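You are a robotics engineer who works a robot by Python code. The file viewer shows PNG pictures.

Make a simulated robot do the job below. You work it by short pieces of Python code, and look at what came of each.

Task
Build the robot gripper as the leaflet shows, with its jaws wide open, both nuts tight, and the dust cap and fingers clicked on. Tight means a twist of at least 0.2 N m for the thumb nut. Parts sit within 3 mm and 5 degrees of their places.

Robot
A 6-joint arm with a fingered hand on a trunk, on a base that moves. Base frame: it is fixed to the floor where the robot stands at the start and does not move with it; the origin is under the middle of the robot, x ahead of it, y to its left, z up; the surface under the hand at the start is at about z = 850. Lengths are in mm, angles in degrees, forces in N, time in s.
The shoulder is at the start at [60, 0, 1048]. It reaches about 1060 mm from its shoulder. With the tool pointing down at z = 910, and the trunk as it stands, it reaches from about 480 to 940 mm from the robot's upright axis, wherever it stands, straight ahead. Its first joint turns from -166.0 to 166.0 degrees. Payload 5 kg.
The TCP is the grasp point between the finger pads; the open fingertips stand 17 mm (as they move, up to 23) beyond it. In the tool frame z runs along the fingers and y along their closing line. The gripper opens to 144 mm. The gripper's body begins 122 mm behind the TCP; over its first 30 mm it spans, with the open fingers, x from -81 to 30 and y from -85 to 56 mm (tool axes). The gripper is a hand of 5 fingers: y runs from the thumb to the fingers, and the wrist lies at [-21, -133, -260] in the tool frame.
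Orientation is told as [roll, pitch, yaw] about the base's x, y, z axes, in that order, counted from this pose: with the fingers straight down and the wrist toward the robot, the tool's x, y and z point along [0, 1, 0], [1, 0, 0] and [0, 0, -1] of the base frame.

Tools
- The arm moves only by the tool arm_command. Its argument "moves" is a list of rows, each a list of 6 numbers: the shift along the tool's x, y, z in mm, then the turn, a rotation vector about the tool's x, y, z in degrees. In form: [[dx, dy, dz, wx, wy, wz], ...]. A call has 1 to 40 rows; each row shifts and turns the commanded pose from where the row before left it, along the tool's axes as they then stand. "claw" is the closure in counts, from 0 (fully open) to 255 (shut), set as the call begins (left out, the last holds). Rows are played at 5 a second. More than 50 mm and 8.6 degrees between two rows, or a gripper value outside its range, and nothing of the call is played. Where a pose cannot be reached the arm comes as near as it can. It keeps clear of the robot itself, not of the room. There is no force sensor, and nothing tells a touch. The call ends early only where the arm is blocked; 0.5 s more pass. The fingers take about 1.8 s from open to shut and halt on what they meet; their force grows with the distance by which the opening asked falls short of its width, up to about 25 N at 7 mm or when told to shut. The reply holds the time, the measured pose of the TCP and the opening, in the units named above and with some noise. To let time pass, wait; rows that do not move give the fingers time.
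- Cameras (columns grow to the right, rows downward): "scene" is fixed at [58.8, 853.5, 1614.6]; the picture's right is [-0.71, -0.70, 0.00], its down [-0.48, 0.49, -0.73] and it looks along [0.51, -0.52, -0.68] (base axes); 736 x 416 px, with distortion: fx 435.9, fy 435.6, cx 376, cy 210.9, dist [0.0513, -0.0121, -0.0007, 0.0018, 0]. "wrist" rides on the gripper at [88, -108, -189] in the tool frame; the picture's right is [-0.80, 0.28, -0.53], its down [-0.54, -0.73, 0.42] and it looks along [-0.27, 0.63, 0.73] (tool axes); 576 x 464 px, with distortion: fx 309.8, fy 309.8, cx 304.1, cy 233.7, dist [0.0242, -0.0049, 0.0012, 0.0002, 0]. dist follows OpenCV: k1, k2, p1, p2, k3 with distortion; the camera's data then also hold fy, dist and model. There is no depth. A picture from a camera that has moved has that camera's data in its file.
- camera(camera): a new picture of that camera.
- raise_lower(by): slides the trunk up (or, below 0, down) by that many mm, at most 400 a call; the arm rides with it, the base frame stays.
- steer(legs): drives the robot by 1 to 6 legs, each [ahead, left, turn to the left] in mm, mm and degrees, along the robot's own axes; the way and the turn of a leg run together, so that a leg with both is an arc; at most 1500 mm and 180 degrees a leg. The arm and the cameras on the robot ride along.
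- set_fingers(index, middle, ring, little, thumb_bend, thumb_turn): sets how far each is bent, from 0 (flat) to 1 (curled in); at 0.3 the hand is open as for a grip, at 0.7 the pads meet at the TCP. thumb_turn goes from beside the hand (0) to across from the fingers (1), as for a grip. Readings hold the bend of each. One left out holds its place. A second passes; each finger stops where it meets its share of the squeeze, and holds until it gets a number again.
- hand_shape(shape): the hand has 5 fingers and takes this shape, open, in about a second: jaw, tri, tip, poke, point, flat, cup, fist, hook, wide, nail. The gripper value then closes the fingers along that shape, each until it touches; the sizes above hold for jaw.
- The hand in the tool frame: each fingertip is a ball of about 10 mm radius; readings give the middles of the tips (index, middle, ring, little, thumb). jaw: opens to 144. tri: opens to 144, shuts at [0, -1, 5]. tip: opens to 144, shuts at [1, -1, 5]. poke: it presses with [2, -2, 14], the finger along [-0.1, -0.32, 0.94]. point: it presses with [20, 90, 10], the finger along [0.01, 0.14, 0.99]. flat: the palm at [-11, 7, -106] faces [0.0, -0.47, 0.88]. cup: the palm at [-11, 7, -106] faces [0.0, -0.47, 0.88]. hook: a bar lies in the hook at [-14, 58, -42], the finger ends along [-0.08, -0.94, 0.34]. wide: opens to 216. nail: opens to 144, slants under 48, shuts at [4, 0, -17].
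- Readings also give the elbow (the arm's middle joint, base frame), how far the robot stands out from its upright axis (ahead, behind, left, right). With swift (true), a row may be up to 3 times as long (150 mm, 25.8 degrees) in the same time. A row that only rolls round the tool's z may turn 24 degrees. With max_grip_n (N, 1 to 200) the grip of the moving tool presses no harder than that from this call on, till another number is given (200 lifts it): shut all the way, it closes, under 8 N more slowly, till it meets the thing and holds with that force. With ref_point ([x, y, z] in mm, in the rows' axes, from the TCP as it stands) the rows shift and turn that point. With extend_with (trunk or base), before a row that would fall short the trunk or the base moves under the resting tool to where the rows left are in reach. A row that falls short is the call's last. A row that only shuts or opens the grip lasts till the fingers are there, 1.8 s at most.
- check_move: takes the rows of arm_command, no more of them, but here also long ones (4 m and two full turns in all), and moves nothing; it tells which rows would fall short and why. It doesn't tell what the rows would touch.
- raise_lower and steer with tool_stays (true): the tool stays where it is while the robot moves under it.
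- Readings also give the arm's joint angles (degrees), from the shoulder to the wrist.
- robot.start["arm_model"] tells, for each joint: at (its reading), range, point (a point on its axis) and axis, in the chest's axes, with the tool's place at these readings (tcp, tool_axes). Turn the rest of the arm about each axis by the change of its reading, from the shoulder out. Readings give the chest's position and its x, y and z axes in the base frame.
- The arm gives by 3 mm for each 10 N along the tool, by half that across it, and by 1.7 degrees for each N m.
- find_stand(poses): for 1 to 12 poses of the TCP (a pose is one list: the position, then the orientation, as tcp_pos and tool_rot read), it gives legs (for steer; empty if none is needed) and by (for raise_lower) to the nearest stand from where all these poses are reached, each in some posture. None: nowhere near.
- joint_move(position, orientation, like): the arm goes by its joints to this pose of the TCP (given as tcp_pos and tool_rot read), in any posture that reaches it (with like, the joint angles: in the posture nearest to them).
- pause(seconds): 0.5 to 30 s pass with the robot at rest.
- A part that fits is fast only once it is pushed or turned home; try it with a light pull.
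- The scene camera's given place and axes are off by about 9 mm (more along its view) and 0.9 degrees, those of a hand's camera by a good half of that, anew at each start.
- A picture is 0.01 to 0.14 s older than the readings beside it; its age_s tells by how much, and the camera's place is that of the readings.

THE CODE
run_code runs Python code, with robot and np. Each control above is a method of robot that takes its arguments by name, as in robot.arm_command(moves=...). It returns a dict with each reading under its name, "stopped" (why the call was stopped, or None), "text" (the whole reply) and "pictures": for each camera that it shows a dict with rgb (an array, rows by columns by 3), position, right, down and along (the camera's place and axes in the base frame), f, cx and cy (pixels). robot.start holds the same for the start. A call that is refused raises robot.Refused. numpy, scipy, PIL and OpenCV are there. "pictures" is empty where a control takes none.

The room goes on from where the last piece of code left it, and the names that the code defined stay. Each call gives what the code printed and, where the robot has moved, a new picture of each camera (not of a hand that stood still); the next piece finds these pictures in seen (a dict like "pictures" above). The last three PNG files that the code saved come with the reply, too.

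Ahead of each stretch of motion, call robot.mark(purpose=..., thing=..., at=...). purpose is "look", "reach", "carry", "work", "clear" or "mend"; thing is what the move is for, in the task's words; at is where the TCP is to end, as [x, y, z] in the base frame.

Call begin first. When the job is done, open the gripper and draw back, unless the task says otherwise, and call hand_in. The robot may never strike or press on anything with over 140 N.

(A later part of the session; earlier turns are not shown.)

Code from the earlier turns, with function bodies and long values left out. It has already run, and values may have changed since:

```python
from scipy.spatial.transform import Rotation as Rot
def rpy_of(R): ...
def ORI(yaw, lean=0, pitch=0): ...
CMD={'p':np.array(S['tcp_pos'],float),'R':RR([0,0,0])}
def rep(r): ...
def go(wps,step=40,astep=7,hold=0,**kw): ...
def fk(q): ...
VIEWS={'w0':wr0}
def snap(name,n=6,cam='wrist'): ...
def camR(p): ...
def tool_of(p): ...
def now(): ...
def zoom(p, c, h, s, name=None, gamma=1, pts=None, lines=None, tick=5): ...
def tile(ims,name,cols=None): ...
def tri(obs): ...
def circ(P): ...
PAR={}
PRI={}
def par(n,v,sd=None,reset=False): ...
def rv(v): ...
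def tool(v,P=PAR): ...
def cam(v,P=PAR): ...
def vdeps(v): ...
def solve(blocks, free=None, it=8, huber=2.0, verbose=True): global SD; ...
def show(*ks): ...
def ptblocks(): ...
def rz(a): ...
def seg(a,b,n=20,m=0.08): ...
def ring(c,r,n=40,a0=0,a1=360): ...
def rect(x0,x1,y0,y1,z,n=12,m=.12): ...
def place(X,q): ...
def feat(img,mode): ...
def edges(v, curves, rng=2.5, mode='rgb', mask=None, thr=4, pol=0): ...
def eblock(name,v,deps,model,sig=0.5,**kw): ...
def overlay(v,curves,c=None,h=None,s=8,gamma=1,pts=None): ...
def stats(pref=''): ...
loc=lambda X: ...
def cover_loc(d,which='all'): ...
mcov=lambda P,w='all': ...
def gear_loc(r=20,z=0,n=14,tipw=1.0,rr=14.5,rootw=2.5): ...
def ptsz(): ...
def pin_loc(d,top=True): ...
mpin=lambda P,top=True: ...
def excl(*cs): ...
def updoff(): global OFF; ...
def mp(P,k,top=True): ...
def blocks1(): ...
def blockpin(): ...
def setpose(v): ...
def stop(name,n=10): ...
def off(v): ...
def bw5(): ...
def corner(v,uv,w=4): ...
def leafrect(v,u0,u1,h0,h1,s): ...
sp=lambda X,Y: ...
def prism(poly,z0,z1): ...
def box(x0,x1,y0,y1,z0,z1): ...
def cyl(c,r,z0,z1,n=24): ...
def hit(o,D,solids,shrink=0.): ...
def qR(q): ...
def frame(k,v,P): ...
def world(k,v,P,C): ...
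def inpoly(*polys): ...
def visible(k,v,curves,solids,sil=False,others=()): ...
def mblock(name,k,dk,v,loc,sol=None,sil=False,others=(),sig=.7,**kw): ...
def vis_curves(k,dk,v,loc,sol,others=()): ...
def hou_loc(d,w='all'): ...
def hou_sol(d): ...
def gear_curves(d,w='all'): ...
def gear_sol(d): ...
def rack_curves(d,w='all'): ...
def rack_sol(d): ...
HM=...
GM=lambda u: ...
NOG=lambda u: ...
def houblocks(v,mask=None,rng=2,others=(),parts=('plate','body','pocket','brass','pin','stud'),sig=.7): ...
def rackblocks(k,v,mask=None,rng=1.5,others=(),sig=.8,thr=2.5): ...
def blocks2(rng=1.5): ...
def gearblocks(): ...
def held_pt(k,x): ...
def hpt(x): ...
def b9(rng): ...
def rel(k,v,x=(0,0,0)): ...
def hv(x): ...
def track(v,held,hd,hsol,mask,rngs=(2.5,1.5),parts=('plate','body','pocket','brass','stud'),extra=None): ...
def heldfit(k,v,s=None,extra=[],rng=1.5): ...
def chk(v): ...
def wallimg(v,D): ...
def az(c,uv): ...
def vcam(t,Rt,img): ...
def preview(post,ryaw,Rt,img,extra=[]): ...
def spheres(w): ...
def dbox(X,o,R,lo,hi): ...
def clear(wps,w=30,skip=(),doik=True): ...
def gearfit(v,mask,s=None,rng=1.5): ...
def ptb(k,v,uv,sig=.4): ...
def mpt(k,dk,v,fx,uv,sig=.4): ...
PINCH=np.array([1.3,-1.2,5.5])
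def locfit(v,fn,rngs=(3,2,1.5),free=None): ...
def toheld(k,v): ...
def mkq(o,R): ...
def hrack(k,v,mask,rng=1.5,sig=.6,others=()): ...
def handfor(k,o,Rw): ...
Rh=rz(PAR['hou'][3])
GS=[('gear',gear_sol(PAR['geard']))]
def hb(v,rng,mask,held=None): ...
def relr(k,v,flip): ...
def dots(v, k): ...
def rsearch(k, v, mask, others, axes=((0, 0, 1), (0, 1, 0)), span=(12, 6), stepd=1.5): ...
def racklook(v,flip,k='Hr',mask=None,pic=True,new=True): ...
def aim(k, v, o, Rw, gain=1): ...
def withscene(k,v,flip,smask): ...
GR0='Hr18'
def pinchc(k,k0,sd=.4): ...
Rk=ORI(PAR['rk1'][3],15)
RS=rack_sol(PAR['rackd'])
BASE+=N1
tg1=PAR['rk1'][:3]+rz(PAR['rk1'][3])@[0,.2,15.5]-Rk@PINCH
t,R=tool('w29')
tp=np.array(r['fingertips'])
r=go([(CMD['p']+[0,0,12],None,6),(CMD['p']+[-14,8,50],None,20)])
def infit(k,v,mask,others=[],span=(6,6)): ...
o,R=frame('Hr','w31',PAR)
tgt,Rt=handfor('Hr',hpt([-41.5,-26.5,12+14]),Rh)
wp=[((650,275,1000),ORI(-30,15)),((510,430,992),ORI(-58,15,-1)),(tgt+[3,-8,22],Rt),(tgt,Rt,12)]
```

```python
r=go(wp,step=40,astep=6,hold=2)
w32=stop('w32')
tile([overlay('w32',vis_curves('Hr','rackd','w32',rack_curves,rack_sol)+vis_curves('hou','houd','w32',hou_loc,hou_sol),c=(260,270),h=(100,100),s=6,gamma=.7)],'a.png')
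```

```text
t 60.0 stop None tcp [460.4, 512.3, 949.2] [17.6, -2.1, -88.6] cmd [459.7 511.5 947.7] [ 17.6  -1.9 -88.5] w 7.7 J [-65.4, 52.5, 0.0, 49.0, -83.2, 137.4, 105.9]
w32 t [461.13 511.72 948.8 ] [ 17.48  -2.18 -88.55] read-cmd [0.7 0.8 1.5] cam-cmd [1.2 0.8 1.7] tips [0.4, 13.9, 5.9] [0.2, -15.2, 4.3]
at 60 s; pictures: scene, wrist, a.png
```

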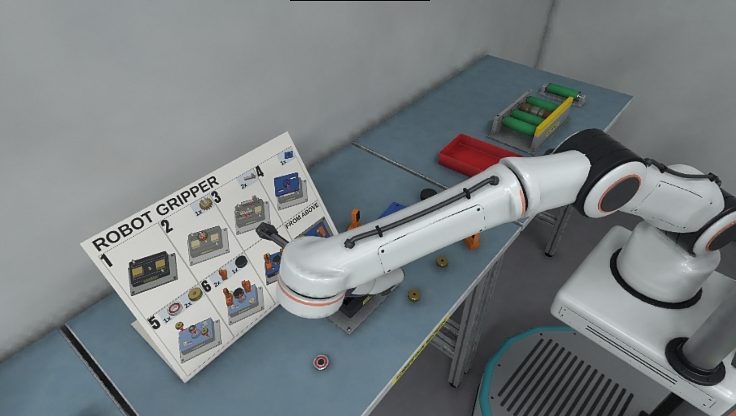

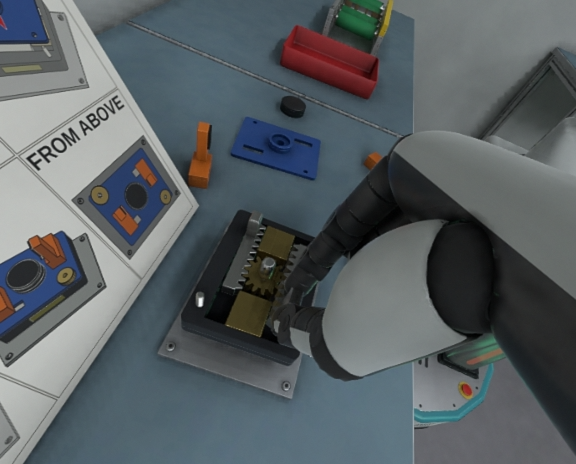

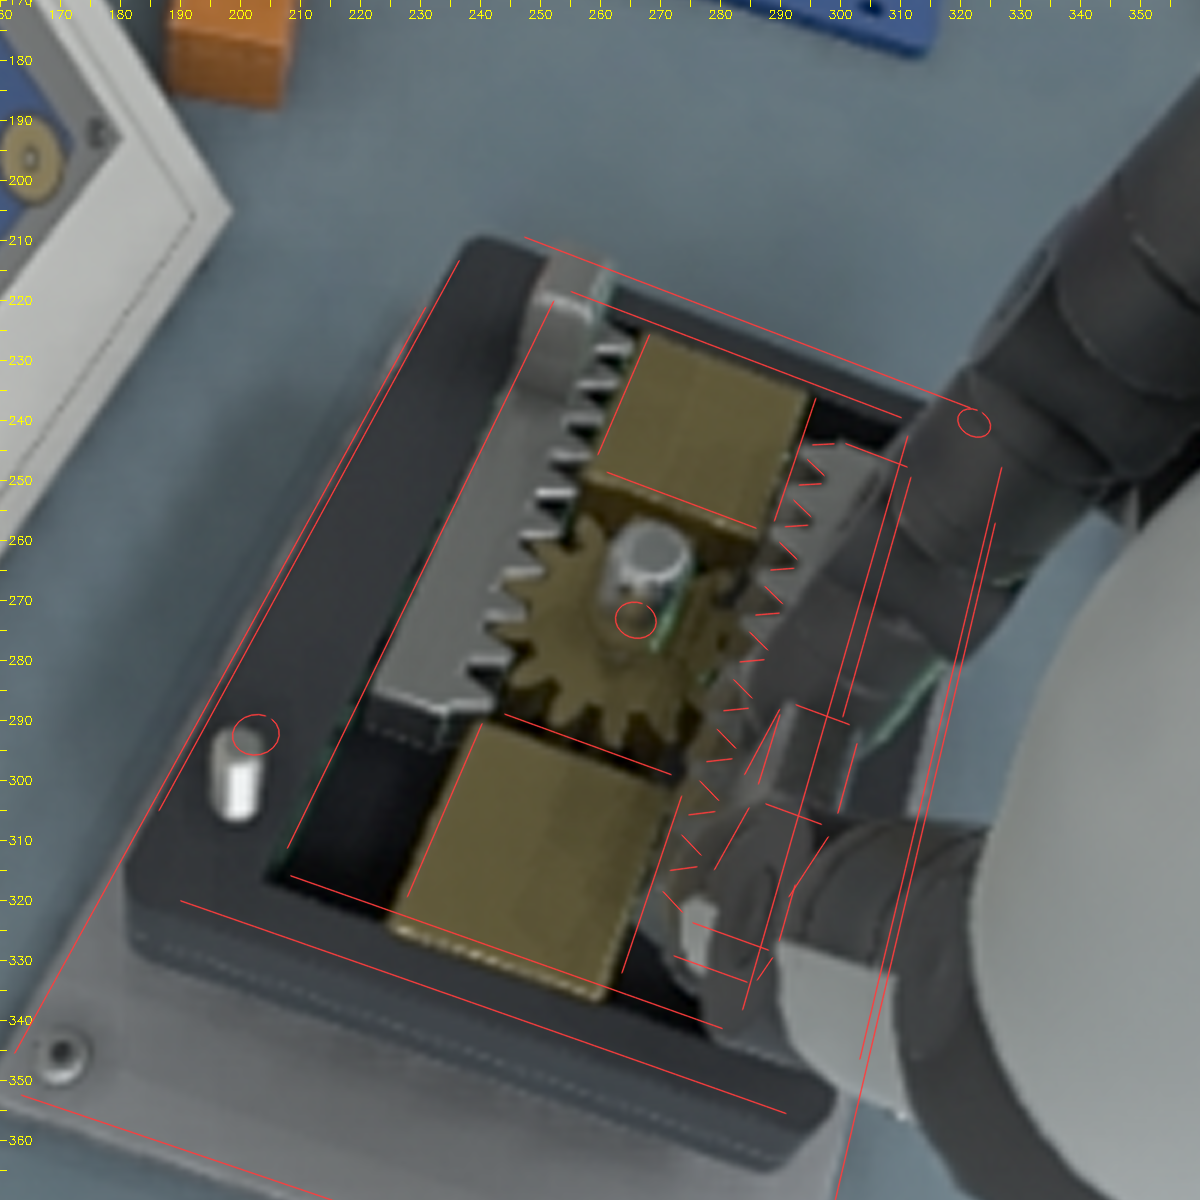

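```python
HM['w32']=HM['r1']
def hb(v,rng,mask,held=None,hs=None,extra=()):
    oth=GS+[('rkF',RS)]+([(held,hs or RS)] if held else [])+list(extra)
    return houblocks(v,mask,rng,oth,('plate','body','pocket','brass','stud'))
for rng in(4,3,2,1.5): N1=hb('w32',rng,HM['r1'],'Hr'); solve(N1,free=['d_w32'],it=4,verbose=False)
show('d_w32')
N1+=[eblock('cov','w32',['cov','covd'],lambda P:mcov(P,'plate')[:4],mode='blue',rng=2,sig=1.0)]
solve(BASE+N1,it=4); BASE+=N1
show('mount','scene','hou','houd','cov','d_w32','d_w21','d_w27','d_w16','d_w8','d_w9')
oth=[('hou',hou_sol(PAR['houd'])),('Hr',RS)]
for rng in(2,1.5,1.2):
    N2=rackblocks('rkF','w32',HM['r1'],rng,oth+GS)+[mblock('g','gear','geard','w32',lambda d:gear_curves(d,'top'),gear_sol,mode='rgb',rng=1.5,mask=lambda u:u[0]<277 and u[1]>270,thr=3,sig=.5),('gc',['gear','hou'],lambda P:(P['gear'][:2]-P['hou'][:2])/.2)]+rackblocks('rkF','w27',HM['w27'],rng,oth[:1]+GS)
    solve(N2,free=['rkF','gear'],it=4,verbose=False)
relr('rkF','w32',1); print(rel('gear','w32'))
```

```text
d_w32 [-1.02 -1.71  1.19  0.01 -0.15  0.03] +- [0.08 0.1  0.21 0.05 0.05 0.04]
cost 1794.4
mount [-6.97  6.41  3.86  0.42 -0.21  0.24] +- [0.31 0.35 0.42 0.04 0.04 0.06]
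scene [  2.76 -10.69   3.62   0.04  -0.15  -0.15] +- [2.25 1.72 2.63 0.12 0.18 0.09]
hou [491.54 472.95 899.6  -85.86] +- [0.35 0.33 0.47 0.06]
houd [ 79.88  59.62 -43.89  62.95  49.39  55.37  32.05  22.98  15.17  -0.31  46.08  39.98  16.32   2.85  -1.48   3.14 -11.  ] +- [0.1  0.08 0.13 0.08 0.07 0.07 0.05 0.05 0.03 0.05 0.07 0.06 0.1  0.05 0.45 0.12 1.  ]
cov [558.63 232.4  855.51  11.68] +- [0.37 0.31 0.47 0.07]
d_w32 [-0.45 -0.94  0.97  0.06 -0.09 -0.03] +- [0.45 0.53 0.35 0.05 0.05 0.04]
d_w21 [ 0.33 -0.51  0.9  -0.08 -0.08  0.03] +- [0.34 0.37 0.33 0.04 0.05 0.04]
d_w27 [ 0.33  0.16  1.65 -0.   -0.03 -0.01] +- [0.34 0.4  0.34 0.05 0.05 0.05]
d_w16 [-0.55  0.51  0.   -0.    0.02  0.08] +- [0.38 0.43 0.35 0.05 0.06 0.05]
d_w8 [ 0.24 -0.63 -0.29  0.07  0.    0.03] +- [0.29 0.28 0.29 0.05 0.05 0.03]
d_w9 [ 0.35  0.42 -1.19 -0.02  0.01 -0.  ] +- [0.32 0.3  0.31 0.05 0.05 0.04]
post [41.55 26.93 -0.61] far [-23.43  25.12  -0.61] yaw,pitch(nose down),roll [1.6 0.  0. ]
(array([-0.04,  0.14, -0.35]), array([90.16,  0.  ,  0.  ]))
at 60 s; pictures: none, as the robot has not moved
```

```python
# bench-based grip depth again, with the refined mount
N=locfit('w29',lambda rng:rackblocks('rk1','w29',HM['w29'],rng),rngs=(2,1.5))
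q=mkq(*toheld('rk1','w29')); par('Hr18',q,[2,2,.01,3,3,3],reset=True)
for rng in(2,1.5): solve(hrack('Hr18','w30',HM['r1'],rng),free=['Hr18'],it=4,verbose=False)
show('Hr18'); PAR['Hr'][:3]+=[1.1,-.4,0]
def racklook(v,flip,k='Hr',mask=None,new=True,span=(5,4)):
    if new: stop(v)
    HM[v]=mask
    for rng in(3,2,1.5): N1=hb(v,rng,mask,k); solve(N1,free=['d_'+v],it=4,verbose=False)
    infit(k,v,mask,[('hou',hou_sol(PAR['houd']))]+GS,span); print('off',off(v).round(2)); out=relr(k,v,flip)
    C=vis_curves(k,'rackd',v,rack_curves,rack_sol)
    tile([overlay(v,C+vis_curves('hou','houd',v,hou_loc,hou_sol,[(k,RS)]),c=(285,285),h=(42,55),s=8,gamma=.55),zoom(VIEWS[v],(285,285),(42,55),8,gamma=.55)],'a.png')
    return out
racklook('w32',0,mask=HM['r1'],new=False)
p,R=aim('Hr','w32',hpt([-41.6,-26.4,12+2.5]),Rh); print(p-CMD['p'],rpy_of(R))
r=go([(p,R,3)],astep=1,hold=2)
racklook('w33',0,mask=HM['r1'])
```

```text
Hr18 [ -0.78  -4.32 -21.09   0.86 -15.69  -0.29] +- [0.12 0.2  0.01 0.34 0.64 0.23]
search (np.float64(0.0), np.float64(1.0))
Hr [ -0.71  -5.04 -21.59   2.49 -17.82   1.95] +- [0.22 0.22 0.37 0.33 0.63 0.24]
off [ 0.89 -0.7   1.96]
post [-39.77 -26.4   27.98] far [ 25.23 -26.28  28.27] yaw,pitch(nose down),roll [ 0.11 -0.26 -0.22]
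[ -0.20886132   1.72786291 -13.48586879] [ 17.81262095  -1.67604579 -88.58392498]
t 61.5 stop None tcp [459.1, 513.8, 936.6] [17.9, -1.8, -88.6] cmd [459.5 513.2 934.2] [ 17.8  -1.7 -88.6] w 7.7 J [-65.6, 52.7, 0.0, 50.5, -80.7, 134.2, 109.4]
w33 t [459.76 513.21 935.71] [ 17.83  -1.88 -88.62] read-cmd [-0.4  0.6  2.4] cam-cmd [-1.2  0.3  2. ] tips [0.4, 13.9, 5.9] [0.2, -15.2, 4.3]
search (np.float64(0.0), np.float64(0.0))
Hr [ -0.96  -4.67 -21.64   1.67 -16.83   2.16] +- [0.22 0.22 0.36 0.32 0.62 0.23]
off [ 0.12 -0.98  2.17]
post [-41.63 -26.79  14.77] far [ 23.36 -27.56  14.54] yaw,pitch(nose down),roll [-0.67  0.2   1.06]
at 62 s; pictures: scene, wrist, a.png
```

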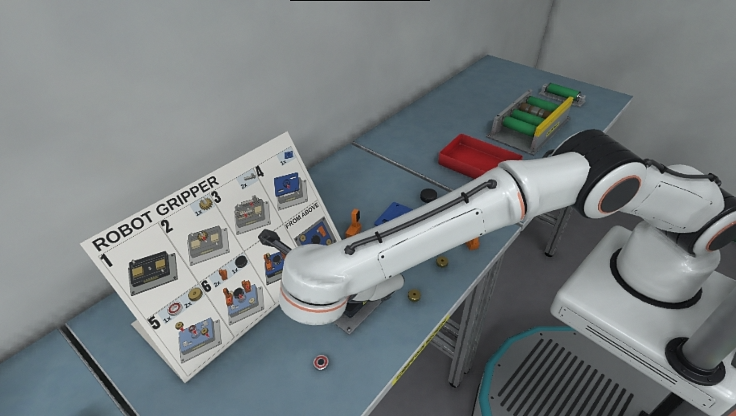

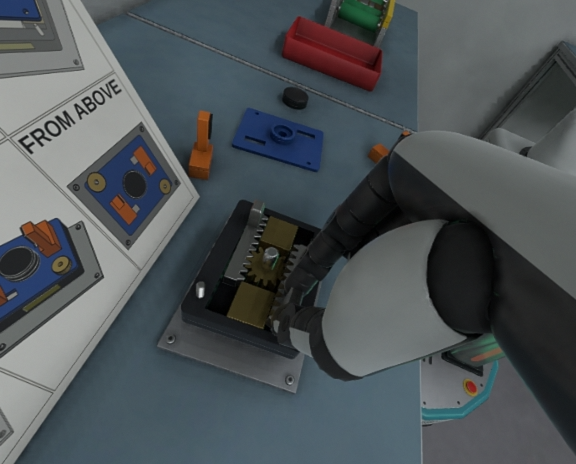

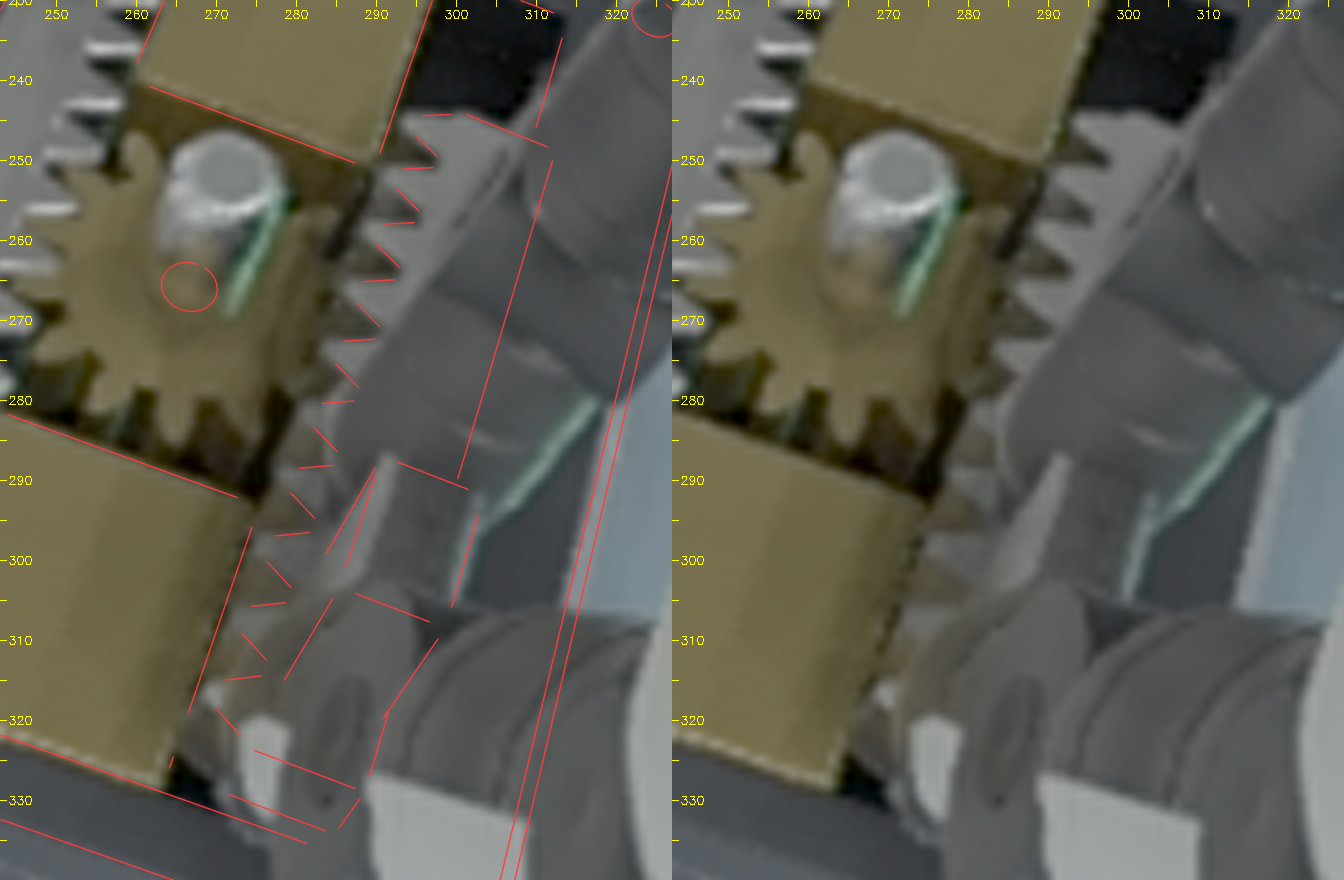

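```python
robot.mark(purpose='work',thing='rack',at=[459,513,920])
R=rv([0,0,.9])@CMD['R']
r=go([(CMD['p']+hv([0,.1,-1.5]),R),(CMD['p']+hv([0,.1,-7.5]),R,1.5)],hold=2)
racklook('w34',0,mask=HM['r1'])
```

```text
t 63.0 stop None tcp [457.0, 513.5, 931.0] [17.8, -1.9, -87.8] cmd [459.6 513.2 926.7] [ 17.8  -1.7 -87.7] w 7.8 J [-65.7, 52.2, 0.0, 52.2, -79.2, 132.0, 110.9]
w34 t [459.15 512.62 929.39] [ 17.71  -1.82 -87.92] read-cmd [-2.6  0.3  4.3] cam-cmd [-1.2 -1.2  3.7] tips [0.4, 13.9, 5.9] [0.2, -15.2, 4.3]
search (np.float64(0.0), np.float64(0.0))
Hr [ -1.06  -4.4  -21.7    1.19 -16.15   3.36] +- [0.21 0.22 0.36 0.32 0.62 0.23]
off [-1.18 -1.58  4.13]
post [-41.26 -27.81   9.24] far [ 23.72 -28.02   7.65] yaw,pitch(nose down),roll [-0.18  1.4   1.61]
at 63 s; pictures: scene, wrist, a.png
```

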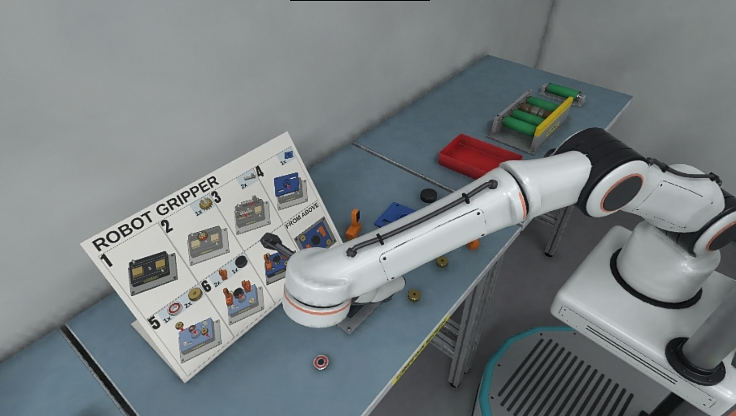

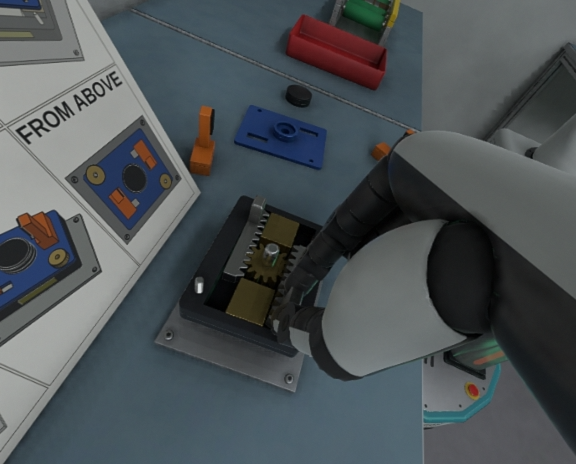

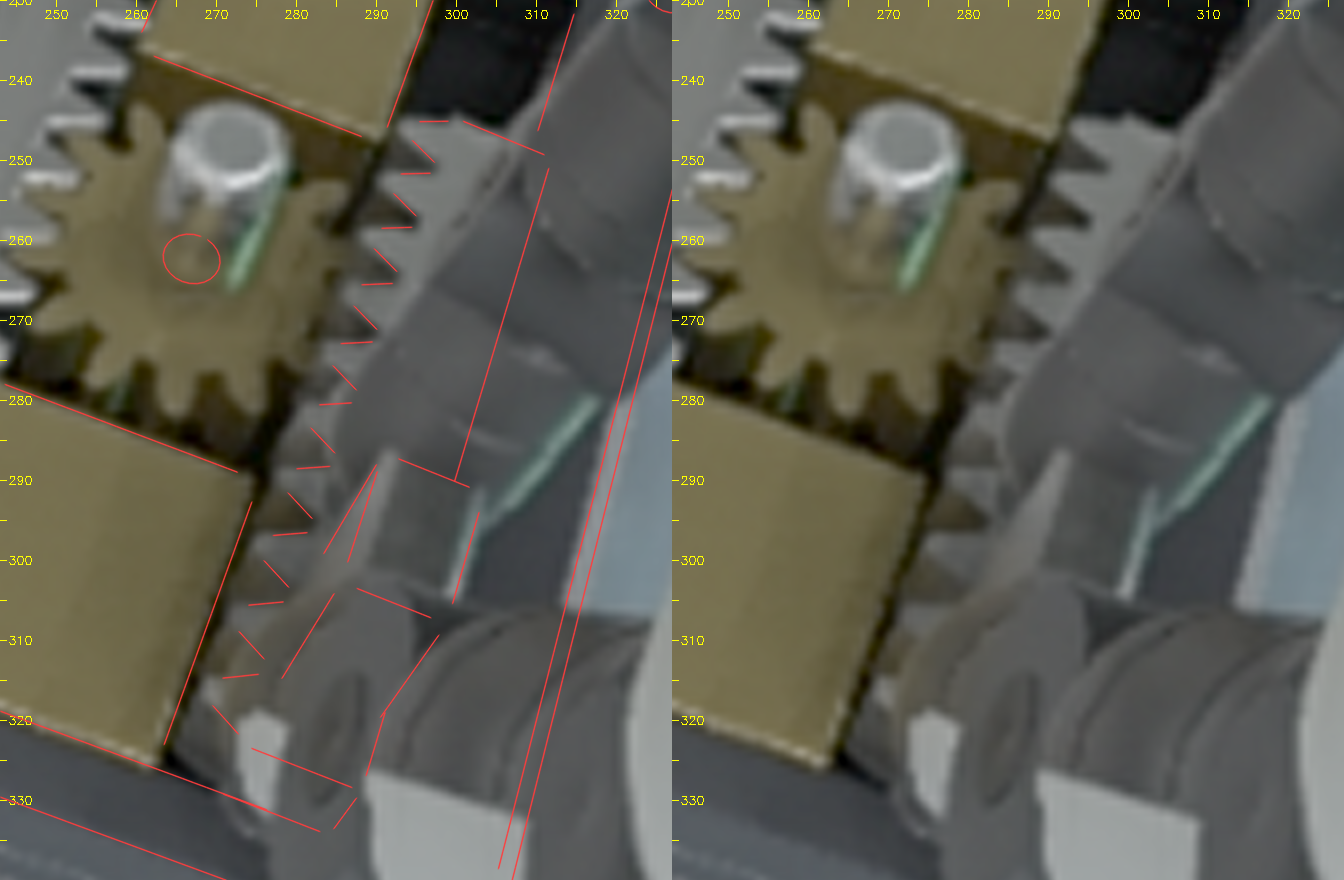

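```python
r=go([(CMD['p']+hv([.3,.7,.8]),None),(CMD['p']+hv([.5,1.4,.5]),None),(CMD['p']+hv([.5,1.4,-1]),None)],hold=2)
racklook('w35',0,mask=HM['r1'])
```

```text
t 64.2 stop None tcp [459.6, 512.8, 929.4] [17.8, -1.9, -87.8] cmd [461.  512.8 925.7] [ 17.8  -1.7 -87.7] w 8.4 J [-65.6, 52.4, 0.0, 51.9, -79.3, 132.0, 110.8]
w35 t [461.21 512.35 928.37] [ 17.7   -1.84 -87.82] read-cmd [-1.4 -0.   3.7] cam-cmd [-0.5 -0.5  4.2] tips [0.4, 13.9, 5.9] [0.2, -15.2, 4.3]
search (np.float64(0.0), np.float64(1.0))
Hr [ -1.19  -4.93 -21.5    0.63 -17.61   4.52] +- [0.22 0.23 0.37 0.35 0.62 0.24]
off [-1.1  -1.41  4.21]
post [-41.07 -26.89   8.35] far [ 23.86 -27.58   5.44] yaw,pitch(nose down),roll [-0.61  2.57  0.12]
at 64 s; pictures: scene, wrist, a.png
```

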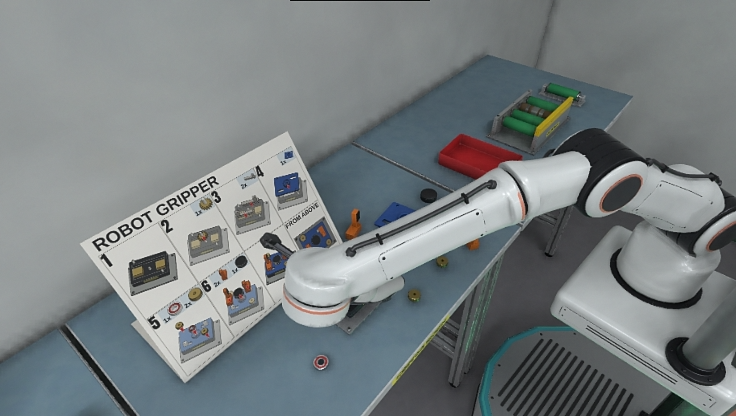

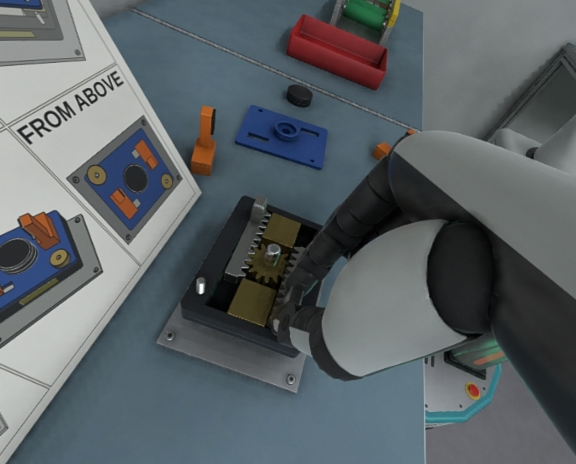

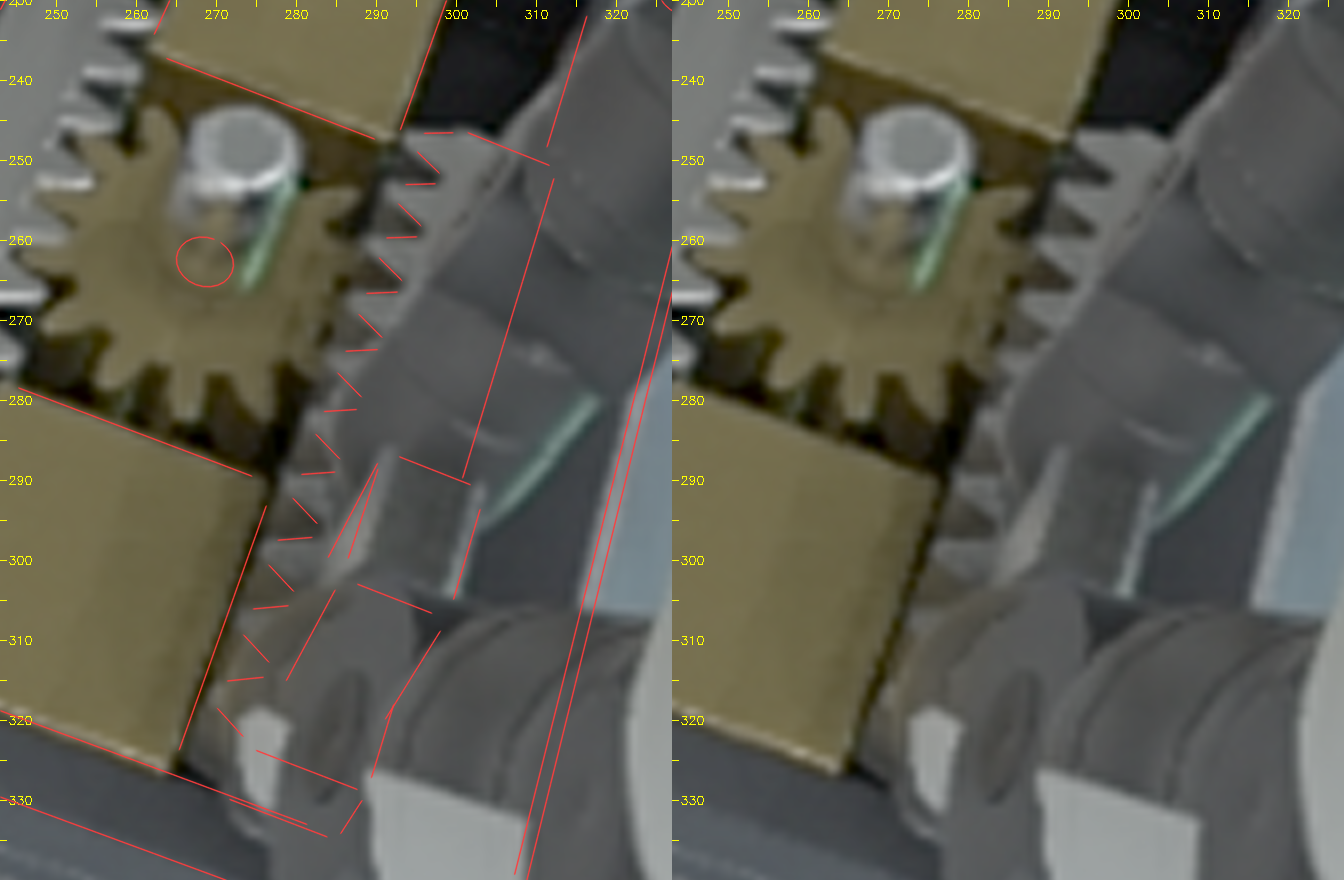

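```python
r=go([(CMD['p']+hv([.6,0,0]),None),(CMD['p']+hv([.6,0,-3]),None,1.5)],hold=2)
racklook('w36',0,mask=HM['r1'])
```

```text
t 65.3 stop None tcp [459.2, 512.9, 928.9] [17.9, -1.7, -87.8] cmd [461.1 512.2 922.7] [ 17.8  -1.7 -87.7] w 8.6 J [-65.6, 52.3, 0.0, 52.3, -78.8, 131.3, 111.4]
w36 t [461.11 511.7  926.34] [ 17.8   -1.71 -87.77] read-cmd [-1.9  0.7  6.2] cam-cmd [-0.4 -1.4  4.6] tips [0.6, 14.7, 5.7] [0.8, -13.9, 3.9]
search (np.float64(-1.0), np.float64(3.0))
Hr [ -1.27  -4.9  -21.01  -0.22 -18.56   8.31] +- [0.23 0.24 0.38 0.4  0.63 0.25]
off [-0.83 -1.61  5.75]
post [-40.4  -26.71   7.36] far [ 24.18 -27.72   0.07] yaw,pitch(nose down),roll [-0.89  6.44 -0.75]
at 65 s; pictures: scene, wrist, a.png
```

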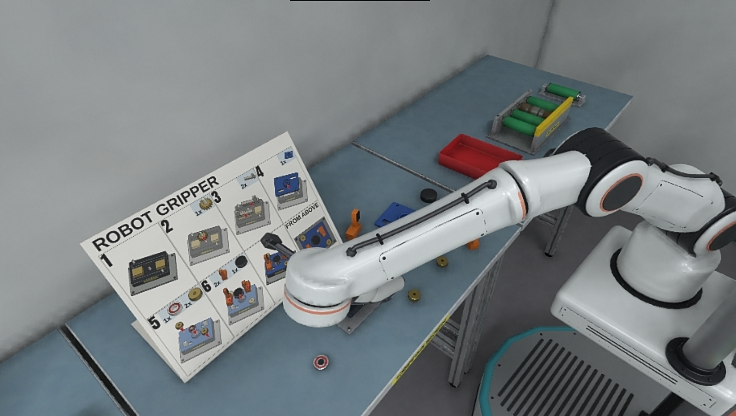

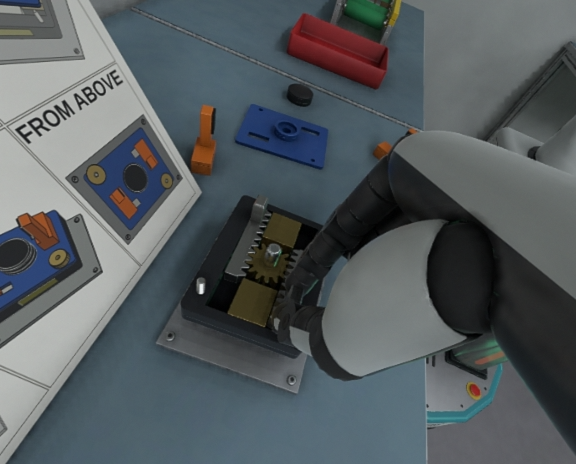

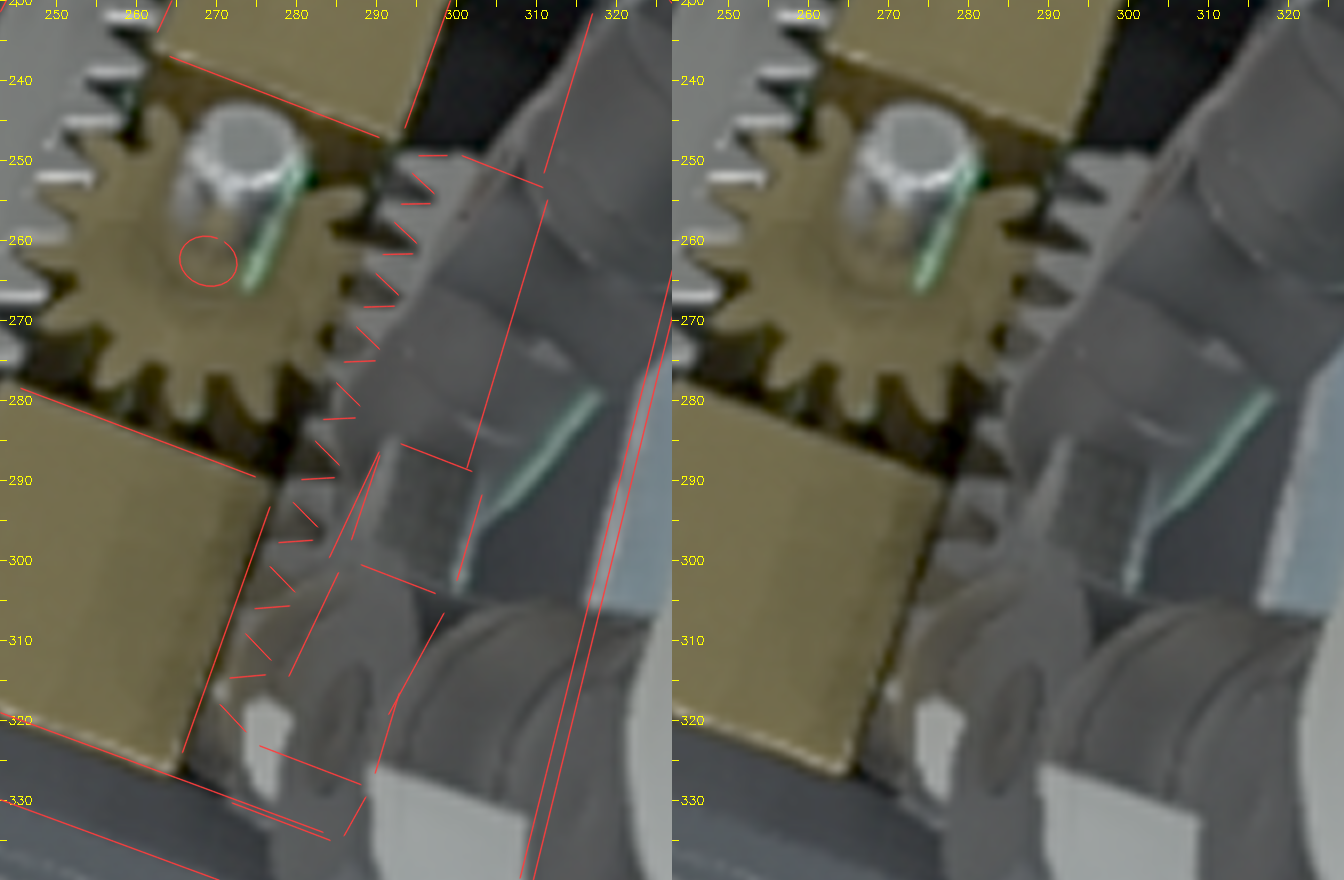

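```python
r=go([(CMD['p']+hv([.5,0,2.5]),None),(CMD['p']+hv([2.2,0,2.5]),None,.9),(CMD['p']+hv([2.2,0,0]),None,1.3)],hold=2)
racklook('w37',0,mask=HM['r1'],span=(4,7))
```

```text
t 66.8 stop None tcp [459.0, 510.1, 927.8] [17.8, -1.6, -87.8] cmd [461.2 510.  922.7] [ 17.8  -1.7 -87.7] w 8.5 J [-65.4, 51.8, 0.0, 53.2, -78.2, 130.6, 112.1]
w37 t [461.3  509.64 926.  ] [ 17.75  -1.64 -87.71] read-cmd [-2.2  0.1  5.1] cam-cmd [ 0.  -0.4  4.7] tips [0.6, 14.7, 5.7] [0.8, -13.9, 3.9]
search (np.float64(-1.0), np.float64(1.0))
Hr [ -2.01  -4.8  -20.89  -0.47 -19.69   9.93] +- [0.22 0.24 0.37 0.41 0.61 0.23]
off [-0.86 -1.44  5.41]
post [-39.14 -26.67   7.15] far [ 25.2  -27.77  -2.03] yaw,pitch(nose down),roll [-0.98  8.12 -1.94]
at 67 s; pictures: scene, wrist, a.png
```

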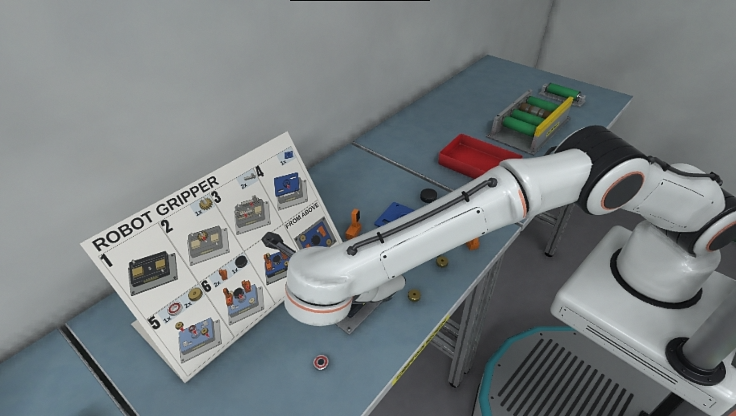

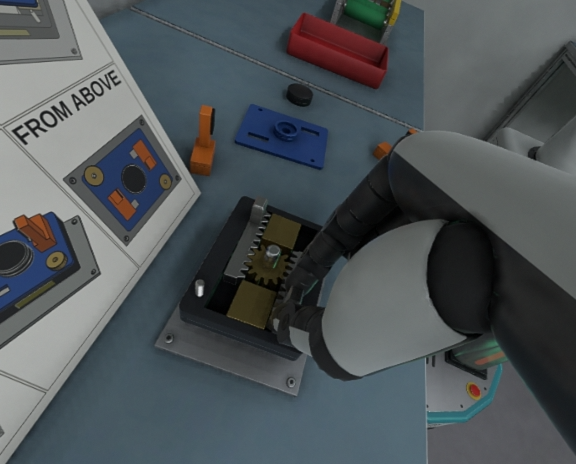

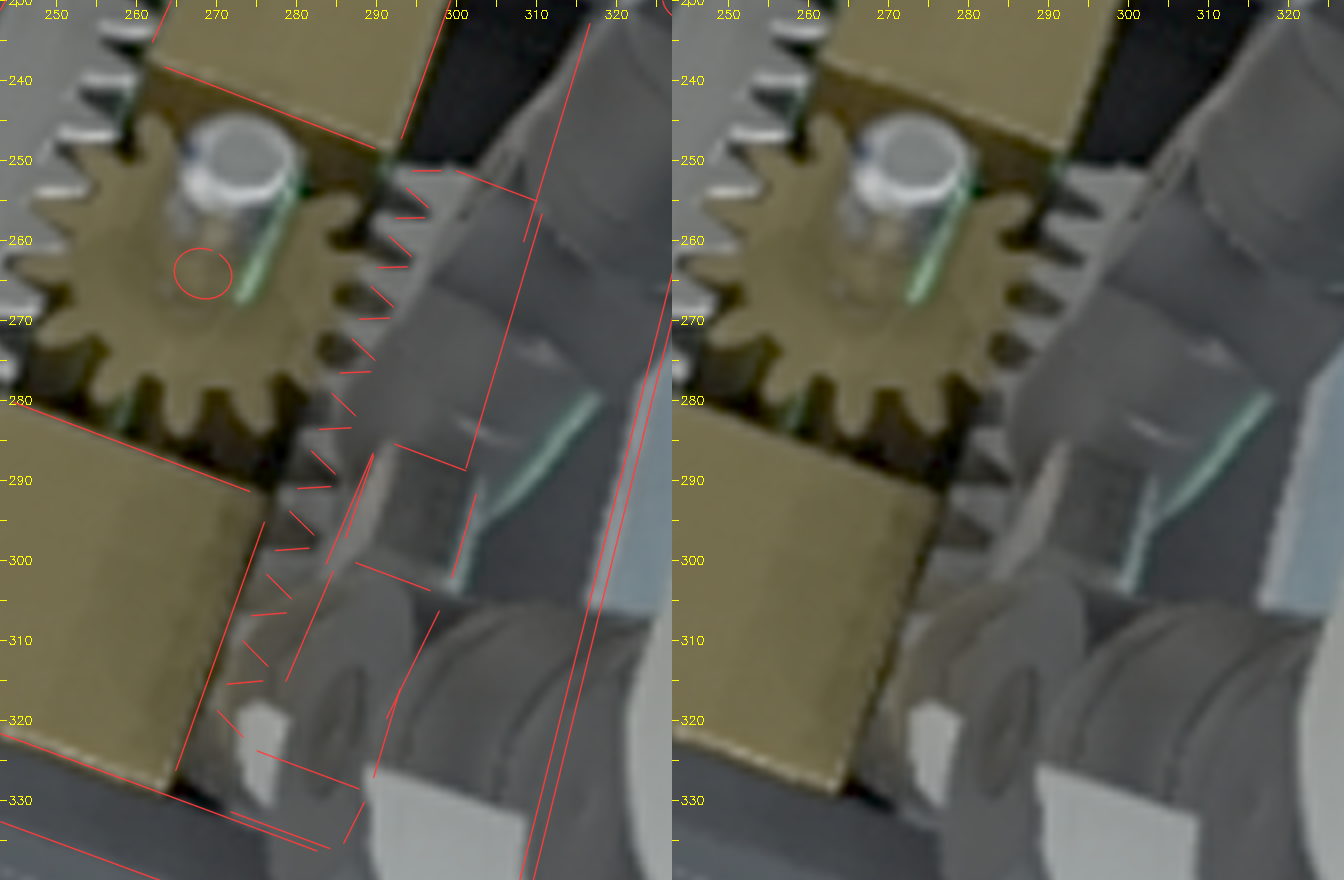

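```python
r=go([(CMD['p']+hv([0,0,4.2]),None),(CMD['p']+hv([2.0,0,4.2]),None,1),(CMD['p']+hv([2.0,0,-.5]),None,1.6)],hold=2)
racklook('w38',0,mask=HM['r1'],span=(4,8))
```

```text
t 68.5 stop None tcp [460.3, 508.7, 924.3] [17.6, -1.9, -87.7] cmd [461.4 508.1 922.2] [ 17.8  -1.7 -87.7] w 8.3 J [-65.4, 51.7, 0.0, 54.0, -77.8, 129.9, 112.6]
w38 t [461.58 508.01 923.49] [ 17.71  -1.86 -87.77] read-cmd [-1.1  0.6  2.1] cam-cmd [-0.7  0.1  1.7] tips [2.1, 14.6, 5.6] [-0.1, -15.0, 4.5]
search (np.float64(4.0), np.float64(-5.0))
Hr [ -1.11  -4.95 -21.24   1.49 -20.27   3.67] +- [0.23 0.23 0.36 0.35 0.59 0.23]
off [-0.66 -1.7   1.65]
post [-35.87 -26.57   2.53] far [ 29.1  -26.52   0.51] yaw,pitch(nose down),roll [ 0.04  1.79 -2.5 ]
at 69 s; pictures: scene, wrist, a.png
```

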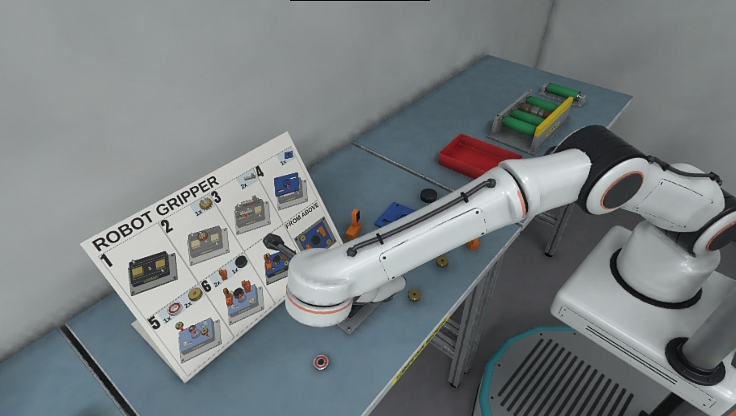

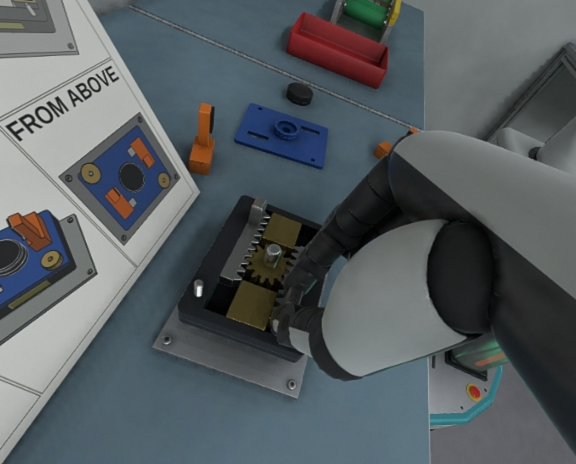

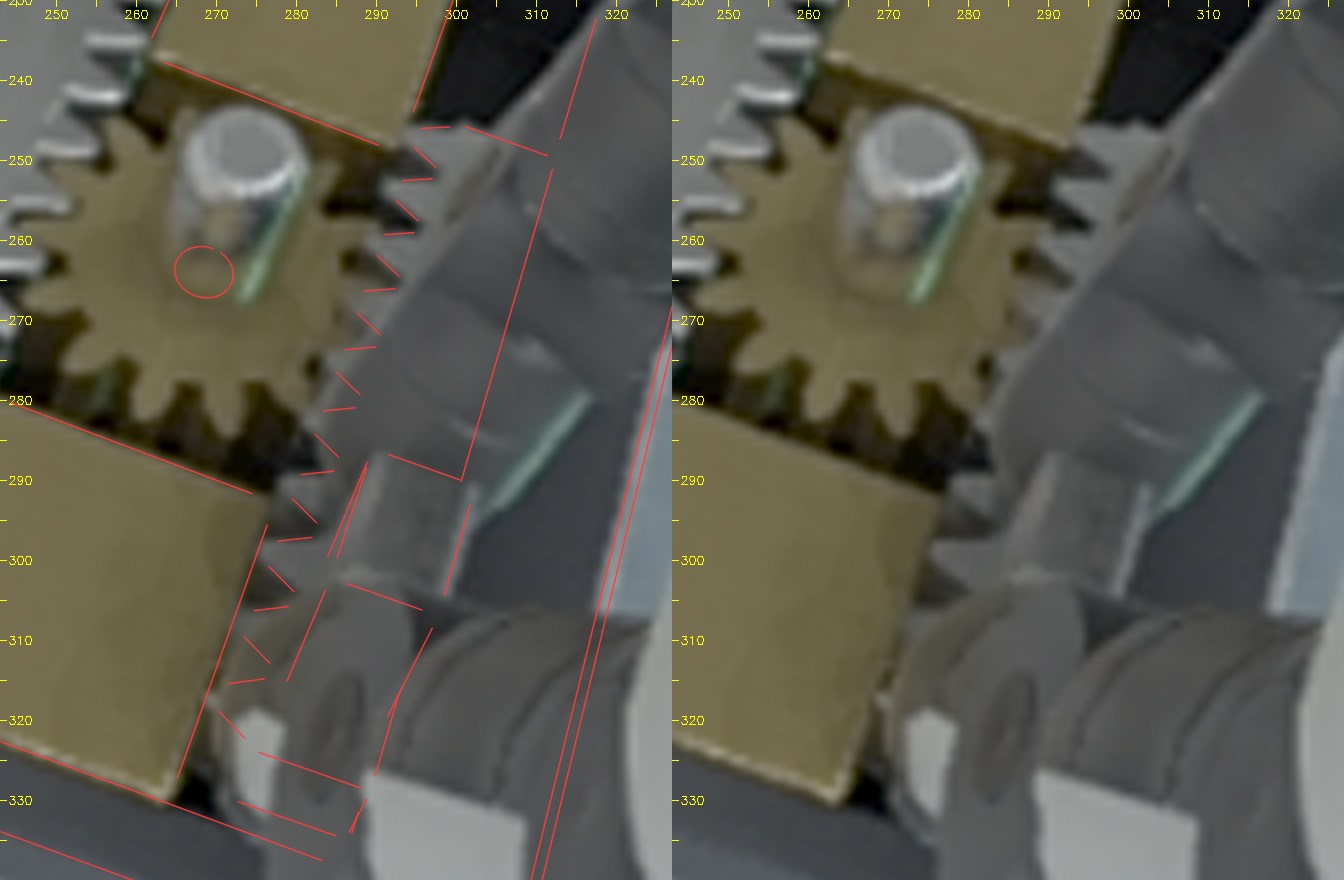

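```python
r=go([(CMD['p']+hv([0,.2,-3.5]),None,1.8),(CMD['p']+hv([-4.5,.2,-3.5]),None,1.5)],hold=2)
racklook('w39',0,mask=HM['r1'],span=(4,6))
def farrack(v,mask):
    oth=[('hou',hou_sol(PAR['houd']))]+GS; best=None; q0=np.r_[hpt([41.5,26.6,-.6]),PAR['hou'][3]+181]
    for dx in(0,-2,-4,-6):
        PAR['rkF']=q0+np.r_[hv([dx,0,0]),0]; PRI['rkF']=(PAR['rkF'].copy(),np.array([2,2,.1,2]))
        for rng in(1.5,1.2): N=rackblocks('rkF',v,mask,rng,oth); c=solve(N,free=['rkF'],it=3,verbose=False)
        n=sum((abs(b[2](PAR))<.5).sum() for b in N)
        if best is None or n>best[0]: best=(n,PAR['rkF'].copy())
    PAR['rkF']=best[1]; return relr('rkF',v,1)
farrack('w38',HM['r1']); farrack('w39',HM['r1'])
```

```text
t 70.0 stop None tcp [459.8, 512.7, 922.5] [17.6, -1.9, -87.7] cmd [461.3 512.6 918.7] [ 17.8  -1.7 -87.7] w 8.3 J [-65.6, 52.8, 0.0, 52.4, -78.3, 130.7, 112.1]
w39 t [461.25 512.09 920.34] [ 17.66  -1.94 -87.76] read-cmd [-1.5  0.1  3.8] cam-cmd [-1.  -0.6  1. ] tips [2.1, 14.6, 5.6] [-0.1, -15.0, 4.5]
search (np.float64(0.0), np.float64(-2.0))
Hr [ -0.9   -4.78 -21.2    1.56 -20.95   2.08] +- [0.22 0.23 0.36 0.36 0.62 0.25]
off [-1.16 -1.24  2.28]
post [-40.63 -26.7   -0.24] far [ 24.37 -26.83  -0.46] yaw,pitch(nose down),roll [-0.11  0.19 -3.26]
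post [39.03 26.71 -0.59] far [-25.97  27.25  -0.59] yaw,pitch(nose down),roll [-0.48  0.    0.  ]
post [40.43 26.95 -0.59] far [-24.57  26.9   -0.59] yaw,pitch(nose down),roll [0.04 0.   0.  ]
at 70 s; pictures: scene, wrist, a.png
```

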